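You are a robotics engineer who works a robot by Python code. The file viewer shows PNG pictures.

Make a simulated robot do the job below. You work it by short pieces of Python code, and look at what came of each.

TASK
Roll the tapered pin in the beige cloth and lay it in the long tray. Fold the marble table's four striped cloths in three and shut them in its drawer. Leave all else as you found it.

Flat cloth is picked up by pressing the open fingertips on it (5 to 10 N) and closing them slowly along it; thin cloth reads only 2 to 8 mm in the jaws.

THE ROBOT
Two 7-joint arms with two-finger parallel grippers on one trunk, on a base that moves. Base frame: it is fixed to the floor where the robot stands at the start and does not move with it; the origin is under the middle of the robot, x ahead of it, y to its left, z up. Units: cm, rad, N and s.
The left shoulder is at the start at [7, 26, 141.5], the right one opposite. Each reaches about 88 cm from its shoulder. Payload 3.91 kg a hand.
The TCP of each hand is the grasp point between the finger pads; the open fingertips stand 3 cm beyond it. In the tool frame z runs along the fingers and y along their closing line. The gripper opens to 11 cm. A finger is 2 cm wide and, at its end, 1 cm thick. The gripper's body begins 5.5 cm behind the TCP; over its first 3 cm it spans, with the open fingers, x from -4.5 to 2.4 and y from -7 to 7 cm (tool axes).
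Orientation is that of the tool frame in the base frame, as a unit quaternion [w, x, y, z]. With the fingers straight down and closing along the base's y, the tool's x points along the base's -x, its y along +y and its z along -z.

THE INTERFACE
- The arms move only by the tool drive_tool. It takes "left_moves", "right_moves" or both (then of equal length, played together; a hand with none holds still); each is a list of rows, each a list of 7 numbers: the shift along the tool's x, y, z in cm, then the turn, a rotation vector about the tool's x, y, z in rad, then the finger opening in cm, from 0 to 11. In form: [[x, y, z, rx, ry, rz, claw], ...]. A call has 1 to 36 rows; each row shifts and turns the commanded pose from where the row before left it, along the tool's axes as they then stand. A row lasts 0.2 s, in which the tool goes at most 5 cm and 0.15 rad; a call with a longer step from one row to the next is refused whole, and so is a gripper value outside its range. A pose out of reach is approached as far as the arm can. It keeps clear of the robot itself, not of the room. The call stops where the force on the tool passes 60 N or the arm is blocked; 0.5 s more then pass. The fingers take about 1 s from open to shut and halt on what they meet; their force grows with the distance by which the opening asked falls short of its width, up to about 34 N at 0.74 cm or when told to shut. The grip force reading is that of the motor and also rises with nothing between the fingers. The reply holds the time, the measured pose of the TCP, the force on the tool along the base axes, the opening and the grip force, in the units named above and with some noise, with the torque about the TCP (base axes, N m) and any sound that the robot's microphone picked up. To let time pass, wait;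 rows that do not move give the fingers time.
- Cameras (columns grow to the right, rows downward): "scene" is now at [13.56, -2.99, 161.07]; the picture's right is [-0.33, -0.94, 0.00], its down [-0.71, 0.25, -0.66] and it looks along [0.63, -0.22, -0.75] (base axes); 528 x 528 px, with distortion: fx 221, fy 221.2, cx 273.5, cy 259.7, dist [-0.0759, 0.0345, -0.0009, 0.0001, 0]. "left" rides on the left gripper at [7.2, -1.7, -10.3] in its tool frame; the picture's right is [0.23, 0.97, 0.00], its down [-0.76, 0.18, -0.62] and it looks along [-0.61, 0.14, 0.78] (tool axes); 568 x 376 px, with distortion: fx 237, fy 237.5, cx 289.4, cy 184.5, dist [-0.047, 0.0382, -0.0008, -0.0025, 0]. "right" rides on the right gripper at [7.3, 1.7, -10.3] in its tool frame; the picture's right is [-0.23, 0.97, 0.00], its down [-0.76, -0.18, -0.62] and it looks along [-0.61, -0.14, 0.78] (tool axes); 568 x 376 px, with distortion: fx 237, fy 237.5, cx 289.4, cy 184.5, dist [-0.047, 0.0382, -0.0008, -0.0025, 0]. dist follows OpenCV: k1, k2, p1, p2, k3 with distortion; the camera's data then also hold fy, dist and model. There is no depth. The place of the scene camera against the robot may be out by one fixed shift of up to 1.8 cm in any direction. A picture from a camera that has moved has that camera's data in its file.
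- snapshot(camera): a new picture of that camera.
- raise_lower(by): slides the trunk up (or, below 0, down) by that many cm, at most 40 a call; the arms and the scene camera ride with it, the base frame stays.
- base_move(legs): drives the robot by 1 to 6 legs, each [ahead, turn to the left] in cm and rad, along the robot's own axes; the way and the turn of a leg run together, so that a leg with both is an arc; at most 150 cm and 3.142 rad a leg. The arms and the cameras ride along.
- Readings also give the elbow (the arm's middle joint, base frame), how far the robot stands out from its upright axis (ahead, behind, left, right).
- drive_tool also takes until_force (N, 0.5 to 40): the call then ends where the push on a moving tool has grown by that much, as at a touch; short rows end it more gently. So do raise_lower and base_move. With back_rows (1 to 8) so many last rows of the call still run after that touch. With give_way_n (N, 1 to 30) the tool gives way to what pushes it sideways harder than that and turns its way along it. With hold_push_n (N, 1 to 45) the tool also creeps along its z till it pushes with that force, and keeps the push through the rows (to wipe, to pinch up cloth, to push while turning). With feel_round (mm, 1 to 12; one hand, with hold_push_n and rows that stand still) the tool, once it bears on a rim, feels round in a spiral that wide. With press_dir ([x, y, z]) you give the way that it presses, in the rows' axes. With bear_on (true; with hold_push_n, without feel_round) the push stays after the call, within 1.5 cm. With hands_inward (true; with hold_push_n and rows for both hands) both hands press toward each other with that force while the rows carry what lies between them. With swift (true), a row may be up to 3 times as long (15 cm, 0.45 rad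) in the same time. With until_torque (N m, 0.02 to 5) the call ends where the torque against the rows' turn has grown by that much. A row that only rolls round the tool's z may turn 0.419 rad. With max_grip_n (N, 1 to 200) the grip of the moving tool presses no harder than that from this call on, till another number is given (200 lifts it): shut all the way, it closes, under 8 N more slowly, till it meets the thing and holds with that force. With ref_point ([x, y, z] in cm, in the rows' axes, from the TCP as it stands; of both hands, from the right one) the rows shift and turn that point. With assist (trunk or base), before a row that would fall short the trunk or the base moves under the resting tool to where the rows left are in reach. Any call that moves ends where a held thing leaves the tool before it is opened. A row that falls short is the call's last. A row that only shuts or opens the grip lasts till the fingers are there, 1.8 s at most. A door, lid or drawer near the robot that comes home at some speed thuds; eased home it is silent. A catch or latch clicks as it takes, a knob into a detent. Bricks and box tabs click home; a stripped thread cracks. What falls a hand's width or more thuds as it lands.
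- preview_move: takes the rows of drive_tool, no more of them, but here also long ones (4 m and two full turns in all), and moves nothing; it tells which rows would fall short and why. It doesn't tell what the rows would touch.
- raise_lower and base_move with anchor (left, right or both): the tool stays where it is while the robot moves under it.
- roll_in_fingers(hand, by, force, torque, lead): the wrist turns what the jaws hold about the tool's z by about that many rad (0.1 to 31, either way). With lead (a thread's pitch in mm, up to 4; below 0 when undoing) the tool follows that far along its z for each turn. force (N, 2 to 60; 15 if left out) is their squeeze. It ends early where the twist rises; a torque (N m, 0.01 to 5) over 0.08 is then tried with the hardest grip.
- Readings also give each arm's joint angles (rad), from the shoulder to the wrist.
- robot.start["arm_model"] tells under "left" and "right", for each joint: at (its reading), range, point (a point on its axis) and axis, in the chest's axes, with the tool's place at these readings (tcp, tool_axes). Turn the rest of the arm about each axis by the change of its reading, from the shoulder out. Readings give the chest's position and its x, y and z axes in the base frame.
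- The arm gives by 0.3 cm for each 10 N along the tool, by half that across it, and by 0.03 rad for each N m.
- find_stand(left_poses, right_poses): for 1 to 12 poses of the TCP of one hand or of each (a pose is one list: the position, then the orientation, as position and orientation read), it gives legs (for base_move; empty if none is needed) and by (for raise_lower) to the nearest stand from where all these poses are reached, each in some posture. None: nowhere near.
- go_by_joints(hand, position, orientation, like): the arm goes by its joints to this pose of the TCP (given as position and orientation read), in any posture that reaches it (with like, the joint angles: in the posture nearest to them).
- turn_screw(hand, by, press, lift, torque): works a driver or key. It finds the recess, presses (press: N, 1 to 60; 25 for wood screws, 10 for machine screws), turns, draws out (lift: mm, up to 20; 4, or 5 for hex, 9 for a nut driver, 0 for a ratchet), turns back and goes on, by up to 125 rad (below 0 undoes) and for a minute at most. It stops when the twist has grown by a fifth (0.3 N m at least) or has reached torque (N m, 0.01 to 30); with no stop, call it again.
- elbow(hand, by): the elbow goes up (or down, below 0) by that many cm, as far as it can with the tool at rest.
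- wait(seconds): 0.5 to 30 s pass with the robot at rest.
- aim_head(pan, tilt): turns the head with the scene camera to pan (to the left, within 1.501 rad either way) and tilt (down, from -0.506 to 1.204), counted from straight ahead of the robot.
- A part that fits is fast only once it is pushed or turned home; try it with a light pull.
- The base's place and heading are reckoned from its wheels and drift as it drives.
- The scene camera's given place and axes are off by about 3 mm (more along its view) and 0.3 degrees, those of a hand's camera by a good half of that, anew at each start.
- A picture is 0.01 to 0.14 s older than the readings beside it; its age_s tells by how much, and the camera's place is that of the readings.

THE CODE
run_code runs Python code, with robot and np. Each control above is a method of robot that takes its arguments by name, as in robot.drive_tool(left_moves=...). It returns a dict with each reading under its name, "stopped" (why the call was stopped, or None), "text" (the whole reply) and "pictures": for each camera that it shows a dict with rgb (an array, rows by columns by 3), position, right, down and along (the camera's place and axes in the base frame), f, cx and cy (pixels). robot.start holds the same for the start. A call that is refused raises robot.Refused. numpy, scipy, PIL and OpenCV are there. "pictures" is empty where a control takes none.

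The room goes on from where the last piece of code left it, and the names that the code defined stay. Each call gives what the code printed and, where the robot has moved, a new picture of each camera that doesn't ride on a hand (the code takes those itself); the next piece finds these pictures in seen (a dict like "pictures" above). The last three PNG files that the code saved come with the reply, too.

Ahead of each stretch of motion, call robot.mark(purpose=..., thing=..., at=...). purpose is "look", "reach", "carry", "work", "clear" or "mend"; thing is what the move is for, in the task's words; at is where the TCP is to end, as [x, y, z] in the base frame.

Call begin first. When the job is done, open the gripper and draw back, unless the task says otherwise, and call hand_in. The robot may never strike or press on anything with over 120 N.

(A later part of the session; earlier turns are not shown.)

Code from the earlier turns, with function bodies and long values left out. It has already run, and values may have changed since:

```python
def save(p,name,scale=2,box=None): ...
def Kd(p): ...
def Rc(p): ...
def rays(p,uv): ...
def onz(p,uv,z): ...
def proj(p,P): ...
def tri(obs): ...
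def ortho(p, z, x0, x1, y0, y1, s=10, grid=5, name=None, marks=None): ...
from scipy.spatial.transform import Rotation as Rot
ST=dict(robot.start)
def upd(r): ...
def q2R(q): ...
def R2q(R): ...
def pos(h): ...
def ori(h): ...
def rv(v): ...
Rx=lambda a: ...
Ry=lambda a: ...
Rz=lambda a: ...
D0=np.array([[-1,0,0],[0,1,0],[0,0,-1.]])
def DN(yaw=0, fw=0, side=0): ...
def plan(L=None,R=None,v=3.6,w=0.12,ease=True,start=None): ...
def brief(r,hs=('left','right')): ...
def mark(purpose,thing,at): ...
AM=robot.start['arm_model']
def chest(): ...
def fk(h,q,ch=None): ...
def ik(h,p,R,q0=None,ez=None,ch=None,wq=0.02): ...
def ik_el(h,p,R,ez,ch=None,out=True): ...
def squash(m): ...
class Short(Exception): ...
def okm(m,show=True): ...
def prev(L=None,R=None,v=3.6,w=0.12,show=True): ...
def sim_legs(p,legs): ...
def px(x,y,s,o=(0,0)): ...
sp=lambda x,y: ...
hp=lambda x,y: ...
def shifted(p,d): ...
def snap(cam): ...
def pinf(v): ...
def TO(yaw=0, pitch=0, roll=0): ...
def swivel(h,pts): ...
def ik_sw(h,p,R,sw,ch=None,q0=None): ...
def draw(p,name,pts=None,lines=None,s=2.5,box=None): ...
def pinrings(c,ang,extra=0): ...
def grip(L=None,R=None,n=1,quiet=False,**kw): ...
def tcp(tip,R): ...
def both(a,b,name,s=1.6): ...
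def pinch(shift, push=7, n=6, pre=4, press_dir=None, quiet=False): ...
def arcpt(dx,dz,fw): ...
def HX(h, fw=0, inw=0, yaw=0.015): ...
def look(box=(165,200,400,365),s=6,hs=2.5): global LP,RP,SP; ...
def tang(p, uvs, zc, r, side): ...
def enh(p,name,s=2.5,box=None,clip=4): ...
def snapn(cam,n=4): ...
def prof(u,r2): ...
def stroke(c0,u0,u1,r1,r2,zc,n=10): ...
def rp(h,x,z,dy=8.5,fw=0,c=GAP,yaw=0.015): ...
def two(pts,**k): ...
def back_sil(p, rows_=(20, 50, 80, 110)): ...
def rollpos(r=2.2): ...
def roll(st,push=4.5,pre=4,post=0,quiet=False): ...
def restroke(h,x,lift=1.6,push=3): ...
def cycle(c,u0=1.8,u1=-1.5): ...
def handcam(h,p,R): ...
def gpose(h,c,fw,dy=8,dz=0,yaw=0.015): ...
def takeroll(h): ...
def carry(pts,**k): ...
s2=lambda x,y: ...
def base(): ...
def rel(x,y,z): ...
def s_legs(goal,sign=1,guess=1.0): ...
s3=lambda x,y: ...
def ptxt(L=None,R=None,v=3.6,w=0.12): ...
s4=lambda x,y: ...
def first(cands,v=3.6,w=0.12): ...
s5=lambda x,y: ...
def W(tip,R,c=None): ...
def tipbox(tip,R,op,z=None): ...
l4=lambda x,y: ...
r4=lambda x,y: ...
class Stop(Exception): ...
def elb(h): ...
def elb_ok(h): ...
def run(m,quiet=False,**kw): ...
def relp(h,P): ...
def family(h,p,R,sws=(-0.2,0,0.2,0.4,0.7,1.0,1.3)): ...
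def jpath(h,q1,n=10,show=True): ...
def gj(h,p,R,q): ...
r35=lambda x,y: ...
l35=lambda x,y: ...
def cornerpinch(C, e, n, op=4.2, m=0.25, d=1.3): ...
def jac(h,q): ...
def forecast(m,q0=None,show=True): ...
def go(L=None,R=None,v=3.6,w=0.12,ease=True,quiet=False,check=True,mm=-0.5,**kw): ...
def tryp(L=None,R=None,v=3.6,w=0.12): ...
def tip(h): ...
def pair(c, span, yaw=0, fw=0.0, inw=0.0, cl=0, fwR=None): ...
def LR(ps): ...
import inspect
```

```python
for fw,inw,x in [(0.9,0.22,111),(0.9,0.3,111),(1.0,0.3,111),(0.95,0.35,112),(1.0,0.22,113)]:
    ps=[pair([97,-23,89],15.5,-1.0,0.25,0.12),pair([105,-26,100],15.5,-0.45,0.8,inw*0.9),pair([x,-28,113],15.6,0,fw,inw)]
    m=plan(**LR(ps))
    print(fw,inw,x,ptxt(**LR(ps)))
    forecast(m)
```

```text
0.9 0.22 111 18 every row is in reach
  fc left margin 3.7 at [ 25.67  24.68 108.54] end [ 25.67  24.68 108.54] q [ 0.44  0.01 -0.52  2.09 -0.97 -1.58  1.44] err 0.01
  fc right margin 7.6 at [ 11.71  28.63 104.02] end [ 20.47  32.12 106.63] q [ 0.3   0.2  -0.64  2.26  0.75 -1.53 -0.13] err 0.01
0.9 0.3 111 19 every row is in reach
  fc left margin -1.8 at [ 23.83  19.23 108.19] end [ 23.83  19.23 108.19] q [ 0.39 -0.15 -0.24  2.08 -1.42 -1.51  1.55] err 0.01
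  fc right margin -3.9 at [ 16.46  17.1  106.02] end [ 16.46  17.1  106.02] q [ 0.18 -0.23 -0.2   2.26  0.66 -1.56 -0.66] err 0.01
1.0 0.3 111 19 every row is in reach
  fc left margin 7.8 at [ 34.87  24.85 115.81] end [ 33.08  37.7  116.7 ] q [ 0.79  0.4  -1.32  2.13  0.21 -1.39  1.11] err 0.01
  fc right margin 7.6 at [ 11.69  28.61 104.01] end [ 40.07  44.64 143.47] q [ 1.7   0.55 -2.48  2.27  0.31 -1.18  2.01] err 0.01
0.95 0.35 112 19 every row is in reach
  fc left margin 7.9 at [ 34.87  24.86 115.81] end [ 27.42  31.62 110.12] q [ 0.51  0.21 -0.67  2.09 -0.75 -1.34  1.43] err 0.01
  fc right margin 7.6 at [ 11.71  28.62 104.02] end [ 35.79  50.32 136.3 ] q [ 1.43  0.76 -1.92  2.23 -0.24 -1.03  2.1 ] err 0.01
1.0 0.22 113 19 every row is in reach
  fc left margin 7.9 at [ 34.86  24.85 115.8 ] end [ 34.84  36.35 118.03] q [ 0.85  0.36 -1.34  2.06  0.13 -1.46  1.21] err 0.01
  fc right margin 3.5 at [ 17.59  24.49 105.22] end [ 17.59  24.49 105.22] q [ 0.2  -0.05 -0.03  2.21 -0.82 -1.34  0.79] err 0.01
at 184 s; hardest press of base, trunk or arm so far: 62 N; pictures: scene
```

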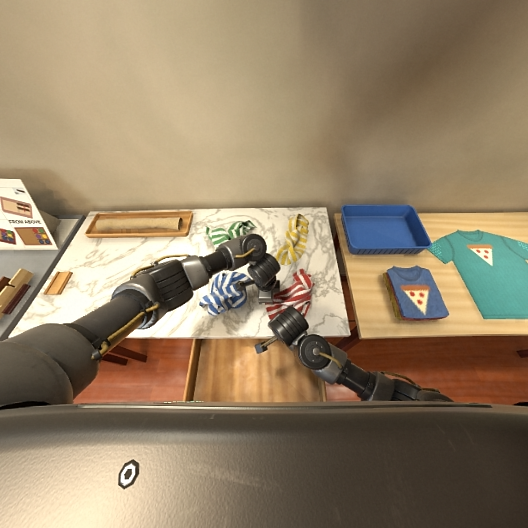

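```python
ps=[pair([97,-23,89],15.5,-1.0,0.25,0.12),pair([105,-26,100],15.5,-0.45,0.8,0.2),pair([111,-28,113],15.6,0,0.92,0.22)]
m=plan(**LR(ps));fc=forecast(m);print(okm(m))
mark('work','red striped cloth',ps[-1][0][0])
m1={k:v[:11] for k,v in m.items()};m2={k:v[11:] for k,v in m.items()}
r=run(m1)
for h in ('left','right'): print(h,elb(h),fc[h]['E'][10],np.round(ST[h+'_joint angles'],2),fc[h]['Q'][10].round(2))
fc2=forecast(m2)
if min(fc2[h]['marg'] for h in fc2)>0 and okm(m2):
    r=run(m2)
    for h in ('left','right'): print(h,elb(h),np.round(ST[h+'_joint angles'],2))
look()
```

```text
fc left margin 7.9 at [ 34.86  24.88 115.8 ] end [ 27.54  28.81 109.8 ] q [ 0.51  0.13 -0.7   2.1  -0.73 -1.56  1.41] err 0.01
  fc right margin 7.6 at [ 11.71  28.63 104.02] end [ 19.82  31.75 106.33] q [ 0.28  0.19 -0.63  2.27  0.75 -1.5  -0.14] err 0.01
True
t 186.3 stopped=None
 l p=[105.85, -17.58, 98.51] F=[0.3, 0.2, -0.2] open=0.26 g=34.3 elb=[85.9, 17.6, 114.6] j=[0.661, 0.436, -1.054, 1.808, -0.862, -0.799, 1.445]
 r p=[96.48, -30.96, 98.77] F=[0.8, 0.1, -0.6] open=0.26 g=33.5 elb=[85.9, -58.9, 113.0] j=[0.672, 0.372, -1.587, 2.07, 0.037, -1.871, 2.04]
  >> left joints allow a turn about the tool's z of: [5.061, -2.094] | right joints allow a turn about the tool's z of: [1.047, -1.745] | hardest press of base, trunk or arm so far: 62 N | stops so far: 2
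left [ 30.13  39.27 114.6 ] [ 26.89  36.65 111.13] [ 0.66  0.44 -1.05  1.81 -0.86 -0.8   1.44] [ 0.52  0.35 -0.8   1.8  -1.01 -0.87  1.33]
right [ 29.51  37.23 113.  ] [ 29.7   37.09 113.24] [ 0.67  0.37 -1.59  2.07  0.04 -1.87  2.04] [ 0.68  0.37 -1.6   2.07  0.04 -1.87  2.05]
  fc left margin 5.5 at [ 26.84  25.67 109.16] end [ 26.84  25.67 109.16] q [ 0.48  0.04 -0.56  2.08 -1.09 -1.57  1.6 ] err 0.01
  fc right margin 10.1 at [ 19.62  31.14 106.11] end [ 19.62  31.14 106.11] q [ 0.28  0.17 -0.6   2.26  0.73 -1.5  -0.15] err 0.00
t 189.0 stopped=None
 l p=[108.8, -19.59, 114.37] F=[-0.4, -0.5, -0.2] open=0.26 g=34.2 elb=[82.5, 3.5, 109.1] j=[0.471, 0.028, -0.534, 2.075, -1.121, -1.573, 1.604]
 r p=[108.78, -36.74, 114.68] F=[1.4, 0.2, -0.3] open=0.26 g=33.9 elb=[74.6, -51.3, 105.6] j=[0.236, 0.127, -0.532, 2.265, 0.642, -1.484, -0.154]
  >> left joints allow a turn about the tool's z of: [4.712, -2.443] | right joints allow a turn about the tool's z of: [3.142, -2.967] | hardest press of base, trunk or arm so far: 62 N | stops so far: 2
left [ 26.61  25.2  109.1 ] [ 0.47  0.03 -0.53  2.08 -1.12 -1.57  1.6 ]
right [ 18.27  29.54 105.6 ] [ 0.24  0.13 -0.53  2.26  0.64 -1.48 -0.15]
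at 191 s; hardest press of base, trunk or arm so far: 62 N; pictures: scene, l.png, r.png, s.png
```

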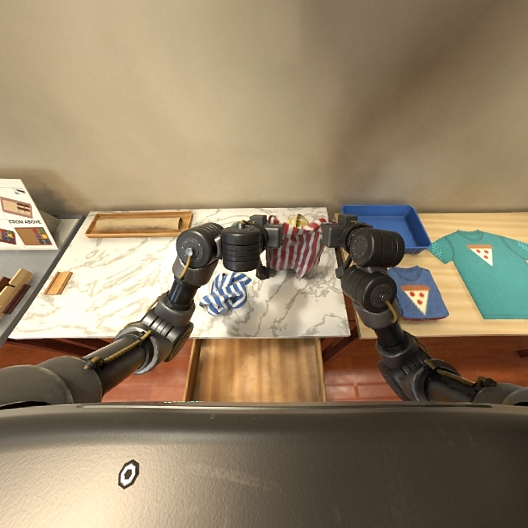

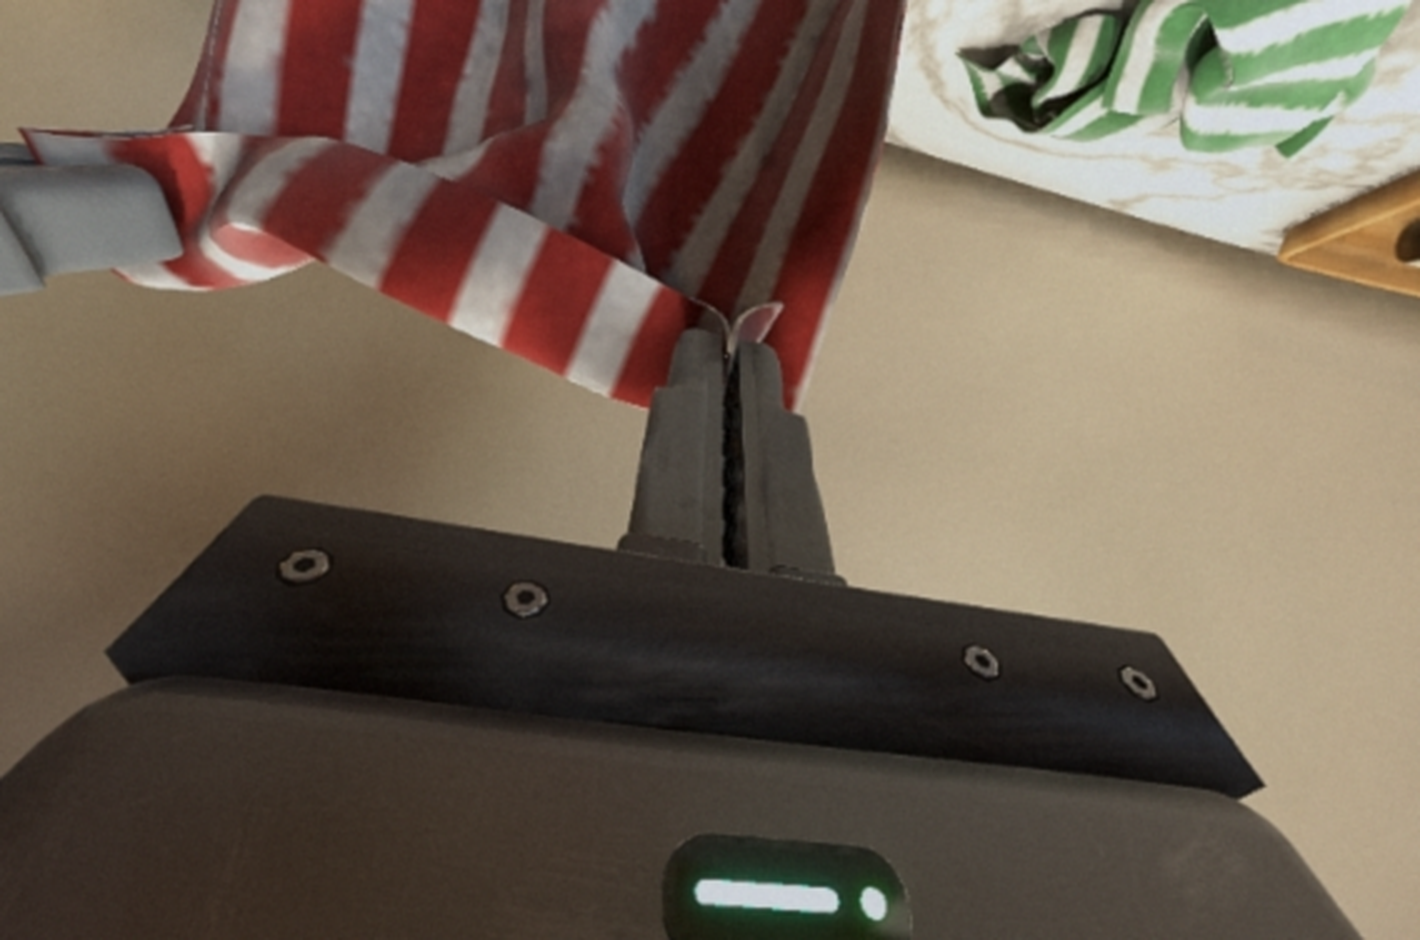

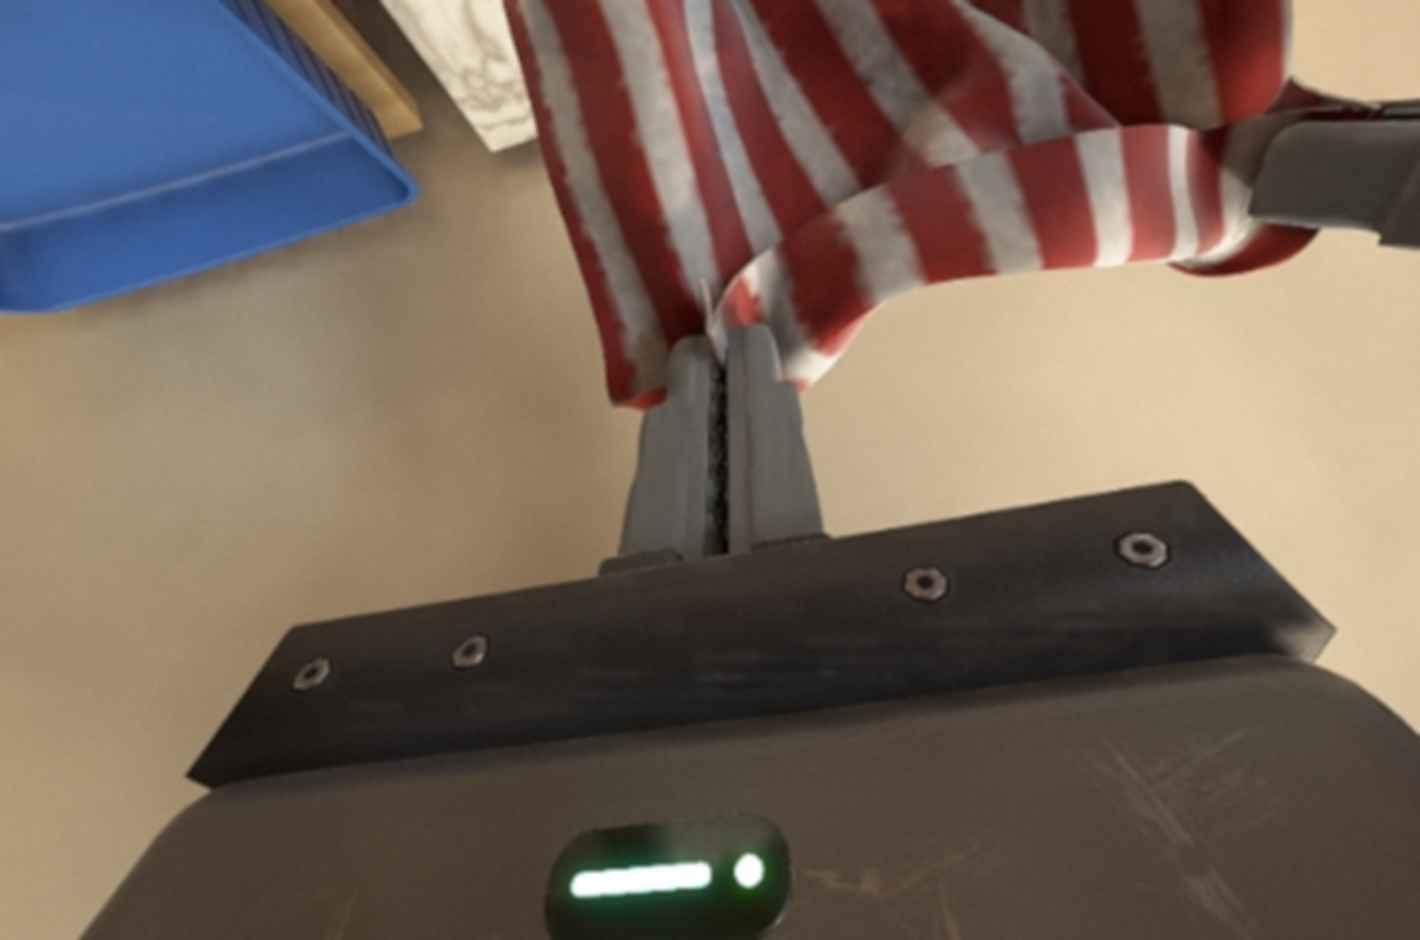

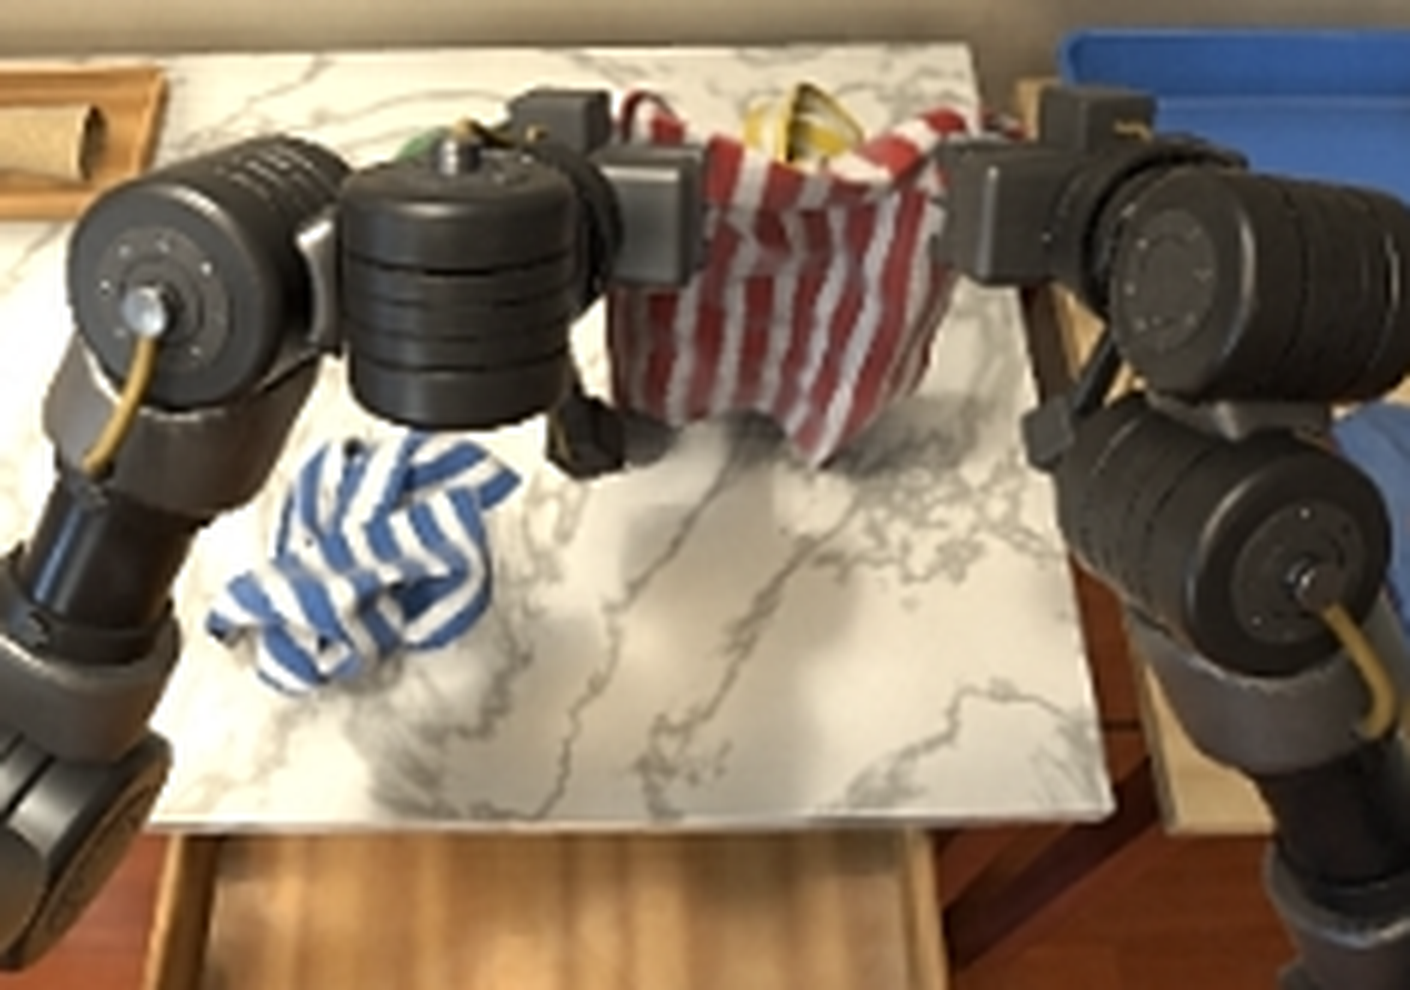

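```python
SP=snapn('scene',6)
save(SP,'s.png',14,(250,205,350,295))
for z in (82.3,85,88): print(z,onz(SP,[px(820,465,6,(165,200)),px(680,425,6,(165,200)),px(615,395,6,(165,200)),px(915,390,6,(165,200))],z).round(1))
print(tip('left'),tip('right'))
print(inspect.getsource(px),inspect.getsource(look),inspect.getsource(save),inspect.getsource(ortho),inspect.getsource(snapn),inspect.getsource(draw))
```

```text
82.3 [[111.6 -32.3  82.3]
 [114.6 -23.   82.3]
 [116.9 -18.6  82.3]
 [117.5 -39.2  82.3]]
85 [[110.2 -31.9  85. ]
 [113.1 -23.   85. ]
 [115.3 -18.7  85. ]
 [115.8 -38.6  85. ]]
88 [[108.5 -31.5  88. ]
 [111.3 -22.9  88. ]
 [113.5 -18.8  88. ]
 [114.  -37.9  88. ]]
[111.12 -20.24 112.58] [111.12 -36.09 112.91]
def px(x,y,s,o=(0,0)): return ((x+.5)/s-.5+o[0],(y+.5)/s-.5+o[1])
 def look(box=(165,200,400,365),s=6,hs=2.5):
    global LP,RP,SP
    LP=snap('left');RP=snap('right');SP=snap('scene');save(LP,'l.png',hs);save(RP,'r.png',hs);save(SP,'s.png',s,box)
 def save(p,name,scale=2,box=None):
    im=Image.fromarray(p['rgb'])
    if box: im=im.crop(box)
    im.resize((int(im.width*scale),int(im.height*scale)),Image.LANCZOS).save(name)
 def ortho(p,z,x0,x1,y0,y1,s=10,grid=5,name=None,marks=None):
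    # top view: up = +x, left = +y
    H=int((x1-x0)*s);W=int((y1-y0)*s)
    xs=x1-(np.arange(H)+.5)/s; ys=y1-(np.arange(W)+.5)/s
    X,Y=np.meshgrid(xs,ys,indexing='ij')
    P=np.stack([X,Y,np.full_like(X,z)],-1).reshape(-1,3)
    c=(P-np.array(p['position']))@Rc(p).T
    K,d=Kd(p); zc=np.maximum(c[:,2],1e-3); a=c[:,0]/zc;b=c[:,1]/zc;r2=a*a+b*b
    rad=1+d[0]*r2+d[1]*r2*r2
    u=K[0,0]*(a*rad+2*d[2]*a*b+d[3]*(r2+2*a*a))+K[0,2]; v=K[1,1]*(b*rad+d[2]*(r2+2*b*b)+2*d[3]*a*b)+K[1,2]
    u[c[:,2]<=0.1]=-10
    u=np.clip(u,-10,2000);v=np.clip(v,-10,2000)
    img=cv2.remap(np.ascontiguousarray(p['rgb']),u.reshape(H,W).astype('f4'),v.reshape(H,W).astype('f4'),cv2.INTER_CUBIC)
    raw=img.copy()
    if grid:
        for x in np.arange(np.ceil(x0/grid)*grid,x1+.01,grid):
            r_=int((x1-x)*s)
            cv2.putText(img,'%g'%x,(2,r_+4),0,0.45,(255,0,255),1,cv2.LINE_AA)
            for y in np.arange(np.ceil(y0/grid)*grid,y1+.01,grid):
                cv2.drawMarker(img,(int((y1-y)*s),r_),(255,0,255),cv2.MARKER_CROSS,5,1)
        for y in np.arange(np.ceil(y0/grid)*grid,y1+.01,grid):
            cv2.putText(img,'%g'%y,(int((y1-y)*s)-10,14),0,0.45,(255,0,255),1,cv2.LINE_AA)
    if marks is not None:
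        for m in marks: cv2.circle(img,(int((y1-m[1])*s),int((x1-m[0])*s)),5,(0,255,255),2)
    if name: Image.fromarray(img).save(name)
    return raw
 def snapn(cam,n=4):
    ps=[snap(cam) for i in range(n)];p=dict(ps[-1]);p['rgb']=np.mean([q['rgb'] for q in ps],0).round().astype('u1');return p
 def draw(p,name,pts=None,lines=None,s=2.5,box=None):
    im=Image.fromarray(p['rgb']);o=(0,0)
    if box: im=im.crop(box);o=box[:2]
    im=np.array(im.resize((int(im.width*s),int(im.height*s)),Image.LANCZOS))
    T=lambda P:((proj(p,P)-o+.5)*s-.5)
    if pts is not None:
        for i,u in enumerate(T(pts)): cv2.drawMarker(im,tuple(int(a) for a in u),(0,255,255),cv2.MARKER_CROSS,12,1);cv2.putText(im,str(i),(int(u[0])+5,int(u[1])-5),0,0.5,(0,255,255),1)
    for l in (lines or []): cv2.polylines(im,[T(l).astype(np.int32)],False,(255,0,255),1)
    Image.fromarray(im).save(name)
at 191 s; hardest press of base, trunk or arm so far: 62 N; pictures: s.png
```

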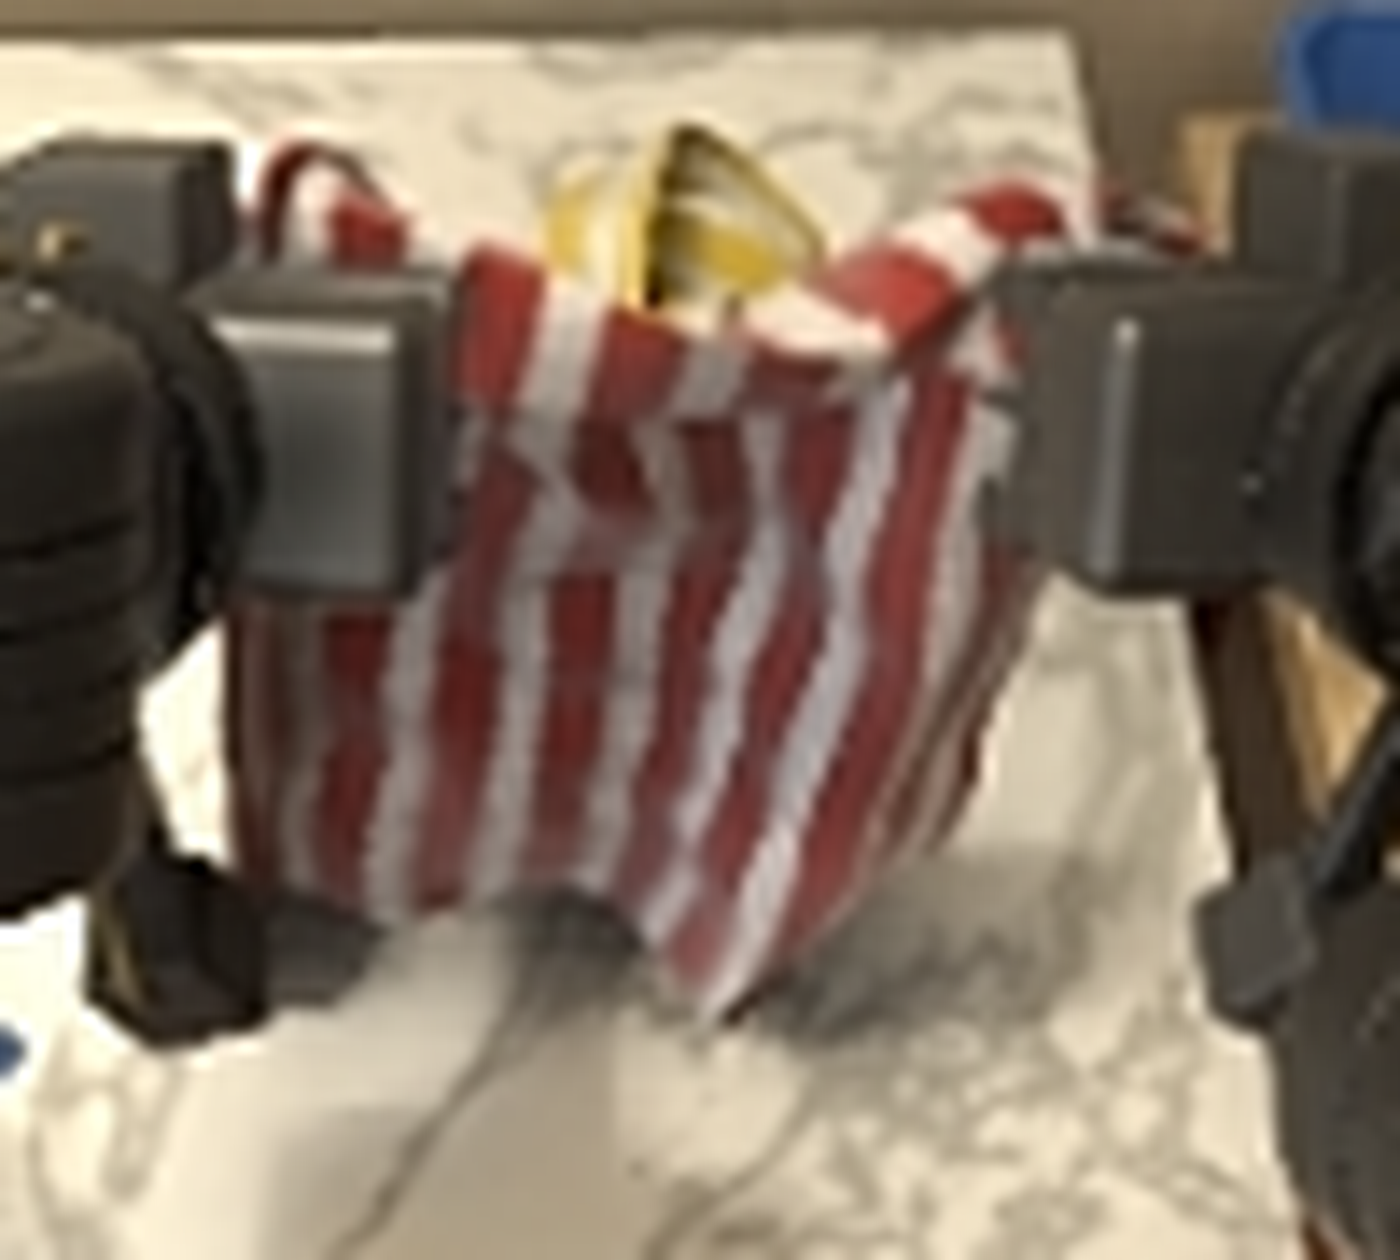

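```python
for B in (14,17,20):
  for fwe,inw in ((0.3,0.22),(0.5,0.22),(0.5,0.35),(0.7,0.3)):
    ps=[pair([114.5,-26,114.3],15.7,0,0.92,0.22),pair([114.5+B,-26,114.3],15.7,0,0.92,0.22),pair([99+B,-26,98.5],15.7,0,(0.92+fwe)/2,(inw+.22)/2),pair([83.5+B,-26,83.5],15.7,0,fwe,inw)]
    m=plan(**LR(ps));print(B,fwe,inw,okm(m,False));forecast(m)
```

```text
14 0.3 0.22 False
  fc left margin 3.4 at [ 26.25  24.19 108.92] end [ 20.12  33.23 106.82] q [ 0.31  0.27 -0.89  1.67 -0.83 -1.15  1.73] err 0.00
  fc right margin -7.5 at [  4.72  13.46 106.  ] end [  4.72  13.46 106.  ] q [-0.15 -0.34 -0.04  1.79  0.47 -1.33 -0.57] err 0.01
14 0.5 0.22 True
  fc left margin 3.4 at [ 26.25  24.18 108.92] end [ 24.04  37.66 109.88] q [ 0.48  0.4  -1.45  1.75 -0.12 -1.12  1.57] err 0.01
  fc right margin -8.5 at [  2.92  12.47 106.53] end [  0.53  12.51 106.88] q [-0.27 -0.38  0.08  1.84  0.01 -1.08 -0.32] err 0.01
14 0.5 0.35 False
  fc left margin 3.4 at [ 26.25  24.18 108.92] end [ 20.33  39.18 108.75] q [ 0.36  0.44 -1.27  1.75 -0.14 -0.94  1.42] err 0.01
  fc right margin -8.5 at [ 23.67  12.52 110.48] end [  2.28  13.3  106.3 ] q [-0.22 -0.38  0.32  1.81 -0.59 -1.11  0.04] err 0.01
14 0.7 0.3 True
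  fc left margin 3.4 at [ 26.24  24.17 108.92] end [ 24.49  38.17 110.32] q [ 0.52  0.42 -1.78  1.72  0.55 -0.96  1.22] err 0.01
  fc right margin -8.5 at [ 25.61  12.52 111.6 ] end [ -1.56  13.62 106.9 ] q [-0.33 -0.36  0.23  1.81 -0.43 -0.82 -0.12] err 0.01
17 0.3 0.22 True
  fc left margin 3.5 at [ 26.28  24.22 108.93] end [ 22.13  32.39 107.46] q [ 0.36  0.24 -0.87  1.58 -0.85 -1.11  1.72] err 0.01
  fc right margin -7.1 at [  7.61  13.85 105.79] end [  7.61  13.85 105.79] q [-0.07 -0.34 -0.02  1.72  0.45 -1.33 -0.53] err 0.01
17 0.5 0.22 True
  fc left margin 3.5 at [ 26.27  24.21 108.93] end [ 23.93  36.7  109.48] q [ 0.46  0.38 -1.32  1.68 -0.22 -1.08  1.54] err 0.01
  fc right margin -8.6 at [ 14.35  12.41 107.11] end [  3.46  12.58 106.43] q [-0.19 -0.38  0.1   1.77  0.04 -1.1  -0.35] err 0.01
17 0.5 0.35 True
  fc left margin 3.5 at [ 26.27  24.21 108.93] end [ 21.34  38.15 108.77] q [ 0.38  0.41 -1.19  1.68 -0.24 -0.91  1.44] err 0.01
  fc right margin -8.3 at [ 25.77  12.69 111.63] end [  5.07  13.25 106.06] q [-0.14 -0.38  0.33  1.74 -0.53 -1.13 -0.01] err 0.01
17 0.7 0.3 True
  fc left margin 3.5 at [ 26.27  24.2  108.93] end [ 23.94  38.08 109.99] q [ 0.49  0.42 -1.62  1.67  0.39 -0.92  1.23] err 0.01
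  fc right margin -8.3 at [ 21.31  12.67 109.26] end [  1.33  13.36 106.41] q [-0.24 -0.37  0.25  1.75 -0.41 -0.85 -0.15] err 0.01
20 0.3 0.22 True
  fc left margin 3.5 at [ 26.28  24.19 108.94] end [ 24.25  31.6  108.32] q [ 0.42  0.22 -0.87  1.49 -0.85 -1.06  1.7 ] err 0.01
  fc right margin -7.0 at [ 10.56  13.97 105.93] end [ 10.56  13.97 105.93] q [ 0.01 -0.33  0.01  1.63  0.43 -1.33 -0.52] err 0.01
20 0.5 0.22 True
  fc left margin 3.5 at [ 26.3   24.24 108.94] end [ 24.53  35.58 109.44] q [ 0.47  0.34 -1.23  1.6  -0.3  -1.04  1.53] err 0.01
  fc right margin -8.4 at [ 12.83  12.56 106.76] end [  6.44  12.65 106.23] q [-0.1  -0.38  0.12  1.7   0.07 -1.1  -0.37] err 0.01
20 0.5 0.35 True
  fc left margin 3.5 at [ 26.3   24.24 108.94] end [ 22.67  37.03 108.96] q [ 0.41  0.38 -1.13  1.6  -0.32 -0.87  1.46] err 0.01
  fc right margin -8.2 at [ 25.04  12.82 111.12] end [  7.86  13.25 106.02] q [-0.06 -0.38  0.34  1.67 -0.46 -1.14 -0.07] err 0.01
20 0.7 0.3 True
  fc left margin 3.5 at [ 26.29  24.23 108.94] end [ 24.08  37.52 109.85] q [ 0.48  0.4  -1.5   1.61  0.25 -0.88  1.25] err 0.01
  fc right margin -8.1 at [ 23.73  12.89 110.35] end [  4.22  13.24 106.11] q [-0.16 -0.38  0.28  1.69 -0.38 -0.86 -0.18] err 0.01
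at 191 s; hardest press of base, trunk or arm so far: 62 N; pictures: scene
```

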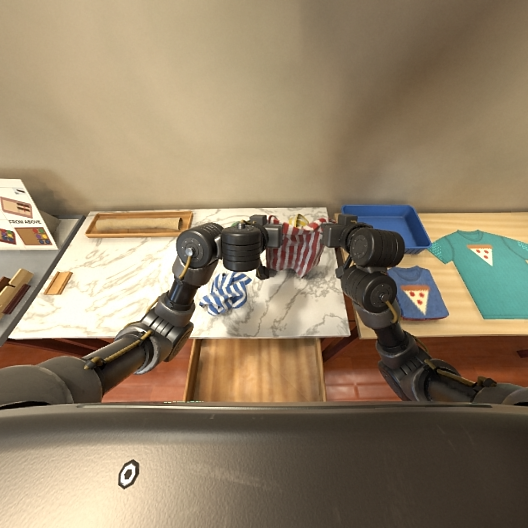

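```python
import time
def HW(h,tp,fw=0.,inw=0.,yaw=0.,cl=None):
    sg=1 if h=='left' else -1
    return W(tp,Rz(yaw)@Ry(-fw)@Rx(-sg*inw)@D0,cl)
def fch(h,wps,q0=None,start=None,v=3.6):
    m=plan(**{('L' if h=='left' else 'R'):wps},v=v,start=start)
    return forecast(m,q0=None if q0 is None else {h:q0},show=False)[h]
B=18
t0=time.time()
for fw1 in (0.92,1.05,1.2):
  for in1 in (0.1,0.16,0.22,0.28):
    y=-26-7.85
    wp=[HW('right',[114.5,y,114.3],fw1,in1),HW('right',[114.5+B,y,114.3],fw1,in1),HW('right',[99+B,y,98.5],(fw1+.4)/2+.05,(in1+.25)/2),HW('right',[83.5+B,y,83.5],.4,.25)]
    f=fch('right',wp);print(fw1,in1,'marg %.1f'%f['marg'],f['E'][[2,7,-1]].round(0).tolist(),f['Q'][-1].round(2),'err %.2f'%f['err'])
print(time.time()-t0)
```

```text
0.92 0.1 marg -3.6 [[28.0, 33.0, 111.0], [32.0, 22.0, 113.0], [6.0, 17.0, 105.0]] [-0.11 -0.24  0.03  1.73 -0.15 -1.23  0.01] err 0.01
0.92 0.16 marg -7.3 [[25.0, 27.0, 108.0], [31.0, 18.0, 114.0], [6.0, 14.0, 106.0]] [-0.11 -0.35  0.1   1.73  0.03 -1.24 -0.28] err 0.01
0.92 0.22 marg -8.5 [[23.0, 20.0, 108.0], [31.0, 13.0, 115.0], [6.0, 13.0, 106.0]] [-0.1  -0.38  0.12  1.73  0.09 -1.23 -0.37] err 0.01
0.92 0.28 marg -8.3 [[22.0, 13.0, 110.0], [31.0, 14.0, 115.0], [6.0, 13.0, 106.0]] [-0.11 -0.36  0.11  1.73  0.06 -1.24 -0.32] err 0.01
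1.05 0.1 marg 9.0 [[32.0, 42.0, 118.0], [33.0, 31.0, 115.0], [9.0, 30.0, 104.0]] [-0.01  0.12 -0.28  1.71 -0.57 -1.14  0.85] err 0.01
1.05 0.16 marg 2.8 [[25.0, 34.0, 109.0], [31.0, 26.0, 112.0], [7.0, 24.0, 104.0]] [-0.08 -0.06 -0.11  1.72 -0.41 -1.2   0.46] err 0.01
1.05 0.22 marg -7.9 [[19.0, 15.0, 107.0], [29.0, 15.0, 113.0], [6.0, 13.0, 106.0]] [-0.11 -0.36  0.11  1.73  0.06 -1.23 -0.33] err 0.01
1.05 0.28 marg -7.9 [[19.0, 16.0, 107.0], [30.0, 19.0, 112.0], [6.0, 19.0, 104.0]] [-0.11 -0.19 -0.01  1.73 -0.23 -1.23  0.14] err 0.00
1.2 0.1 marg 15.0 [[43.0, 38.0, 142.0], [41.0, 40.0, 133.0], [33.0, 43.0, 119.0]] [ 0.87  0.54 -1.78  1.72 -0.43 -0.8   2.17] err 0.01
1.2 0.16 marg 12.0 [[32.0, 40.0, 117.0], [36.0, 40.0, 121.0], [21.0, 42.0, 110.0]] [ 0.38  0.5  -1.01  1.71 -0.62 -0.94  1.66] err 0.06
1.2 0.22 marg -0.4 [[13.0, 22.0, 104.0], [28.0, 23.0, 110.0], [6.0, 21.0, 104.0]] [-0.1  -0.15 -0.04  1.73 -0.29 -1.22  0.24] err 0.01
1.2 0.28 marg -8.2 [[13.0, 13.0, 106.0], [27.0, 17.0, 111.0], [6.0, 16.0, 105.0]] [-0.11 -0.28  0.05  1.73 -0.09 -1.23 -0.09] err 0.01
0.5515460968017578
at 191 s; hardest press of base, trunk or arm so far: 62 N; pictures: none, as the robot has not moved
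```

```python
for h,y in (('left',-26+7.85),('right',-26-7.85)):
 for fw1,in1 in ((0.95,0.22),(1.05,0.22),(1.05,0.15),(1.1,0.12),(1.1,0.08),(1.08,0.1),(1.1,0.25)):
    wp=[HW(h,[114.5,y,114.3],fw1,in1),HW(h,[114.5+B,y,114.3],fw1,in1),HW(h,[99+B,y,98.5],(fw1+.4)/2+.05,(in1+.25)/2),HW(h,[83.5+B,y,83.5],.4,.25)]
    f=fch(h,wp);print(h,fw1,in1,'marg %.1f'%f['marg'],f['E'][[2,7,-1]].round(0).tolist(),f['Q'][-1].round(2),'err %.2f'%f['err'])
```

```text
left 0.95 0.22 marg 5.2 [[35.0, 33.0, 116.0], [40.0, 32.0, 124.0], [25.0, 36.0, 110.0]] [ 0.48  0.35 -1.17  1.62 -0.58 -1.01  1.75] err 0.01
left 1.05 0.22 marg 11.6 [[41.0, 37.0, 131.0], [43.0, 34.0, 134.0], [35.0, 35.0, 118.0]] [ 0.89  0.34 -1.78  1.62 -0.54 -0.85  2.3 ] err 0.01
left 1.05 0.15 marg 10.2 [[40.0, 35.0, 126.0], [44.0, 32.0, 135.0], [36.0, 35.0, 118.0]] [ 0.91  0.33 -1.81  1.62 -0.53 -0.85  2.33] err 0.01
left 1.1 0.12 marg 10.2 [[39.0, 33.0, 123.0], [45.0, 30.0, 139.0], [39.0, 33.0, 122.0]] [ 1.06  0.26 -2.07  1.63 -0.46 -0.79  2.54] err 0.01
left 1.1 0.08 marg 9.3 [[37.0, 32.0, 119.0], [45.0, 29.0, 138.0], [39.0, 33.0, 122.0]] [ 1.04  0.27 -2.04  1.63 -0.47 -0.8   2.51] err 0.01
left 1.08 0.1 marg 9.6 [[38.0, 32.0, 121.0], [44.0, 30.0, 137.0], [38.0, 34.0, 121.0]] [ 0.99  0.3  -1.96  1.62 -0.5  -0.81  2.44] err 0.01
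left 1.1 0.25 marg 12.1 [[43.0, 36.0, 137.0], [44.0, 32.0, 140.0], [39.0, 32.0, 123.0]] [ 1.08  0.25 -2.09  1.63 -0.46 -0.78  2.56] err 0.01
right 0.95 0.22 marg -8.5 [[22.0, 18.0, 108.0], [30.0, 13.0, 115.0], [6.0, 13.0, 106.0]] [-0.1  -0.38  0.12  1.73  0.09 -1.23 -0.37] err 0.01
right 1.05 0.22 marg -7.9 [[19.0, 15.0, 107.0], [29.0, 15.0, 113.0], [6.0, 13.0, 106.0]] [-0.11 -0.36  0.11  1.73  0.06 -1.23 -0.33] err 0.01
right 1.05 0.15 marg 4.2 [[26.0, 36.0, 110.0], [31.0, 27.0, 113.0], [7.0, 25.0, 104.0]] [-0.07 -0.02 -0.14  1.72 -0.45 -1.19  0.55] err 0.01
right 1.1 0.12 marg 15.5 [[36.0, 45.0, 126.0], [35.0, 36.0, 118.0], [16.0, 39.0, 107.0]] [ 0.2   0.39 -0.7   1.7  -0.65 -1.01  1.39] err 0.01
right 1.1 0.08 marg 16.8 [[37.0, 45.0, 128.0], [37.0, 37.0, 121.0], [19.0, 41.0, 109.0]] [ 0.28  0.45 -0.85  1.7  -0.64 -0.97  1.53] err 0.01
right 1.08 0.1 marg 15.2 [[35.0, 45.0, 123.0], [35.0, 35.0, 117.0], [14.0, 36.0, 106.0]] [ 0.11  0.3  -0.54  1.7  -0.65 -1.06  1.23] err 0.01
right 1.1 0.25 marg -8.6 [[16.0, 13.0, 107.0], [29.0, 16.0, 112.0], [6.0, 15.0, 105.0]] [-0.11 -0.31  0.08  1.73 -0.03 -1.24 -0.19] err 0.01
at 191 s; hardest press of base, trunk or arm so far: 62 N; pictures: none, as the robot has not moved
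```

```python
yl,yr=-26+7.85,-26-7.85
mark('work','red striped cloth',HW('left',[114.2,yl,114.3],1.0,0.2)[0])
go(L=[HW('left',[114.2,yl,114.3],1.0,0.2)],R=[HW('right',[114.0,yr,114.3],1.1,0.11)],v=2.5,w=0.08)
print(elb('left'),elb('right'))
if elb('left')[1]>25 and elb('right')[1]>28:
    r=upd(robot.base_move(legs=[[-18,0]],anchor='both'));brief(r,['left','right']);print(base(),elb('left'),elb('right'))
look()
```

```text
t 193.6 stopped=None
 l p=[111.61, -17.61, 115.96] F=[-0.3, 0.1, -0.2] open=0.26 g=34.3 elb=[88.0, 9.8, 113.6] j=[0.672, 0.208, -0.74, 2.053, -1.108, -1.48, 1.866]
 r p=[111.32, -33.97, 115.74] F=[1.5, 0.2, -0.8] open=0.26 g=34.0 elb=[94.7, -66.5, 130.8] j=[1.267, 0.588, -1.859, 2.187, 0.204, -1.47, 1.606]
  >> left joints allow a turn about the tool's z of: [5.236, -2.793] | right joints allow a turn about the tool's z of: [1.745, -5.236] | hardest press of base, trunk or arm so far: 62 N | stops so far: 2
[ 32.16  31.44 113.6 ] [ 38.25  44.91 130.8 ]
t 198.5 stopped=None
 l p=[112.12, -17.67, 115.97] F=[-0.3, -0.3, -0.1] open=0.26 g=33.8 elb=[80.2, 11.8, 128.3] j=[1.187, 0.286, -1.309, 1.407, -0.501, -0.902, 1.773]
 r p=[111.75, -34.05, 115.71] F=[1.3, 0.3, -0.5] open=0.26 g=34.3 elb=[75.6, -60.3, 121.6] j=[0.942, 0.4, -1.07, 1.555, -0.187, -1.023, 1.279]
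  >> hardest press of base, trunk or arm so far: 62 N | stops so far: 2
[ 38.98 -21.73   0.  ] [ 41.25  33.49 128.3 ] [ 36.58  38.61 121.6 ]
at 199 s; hardest press of base, trunk or arm so far: 62 N; pictures: scene, l.png, r.png, s.png
```

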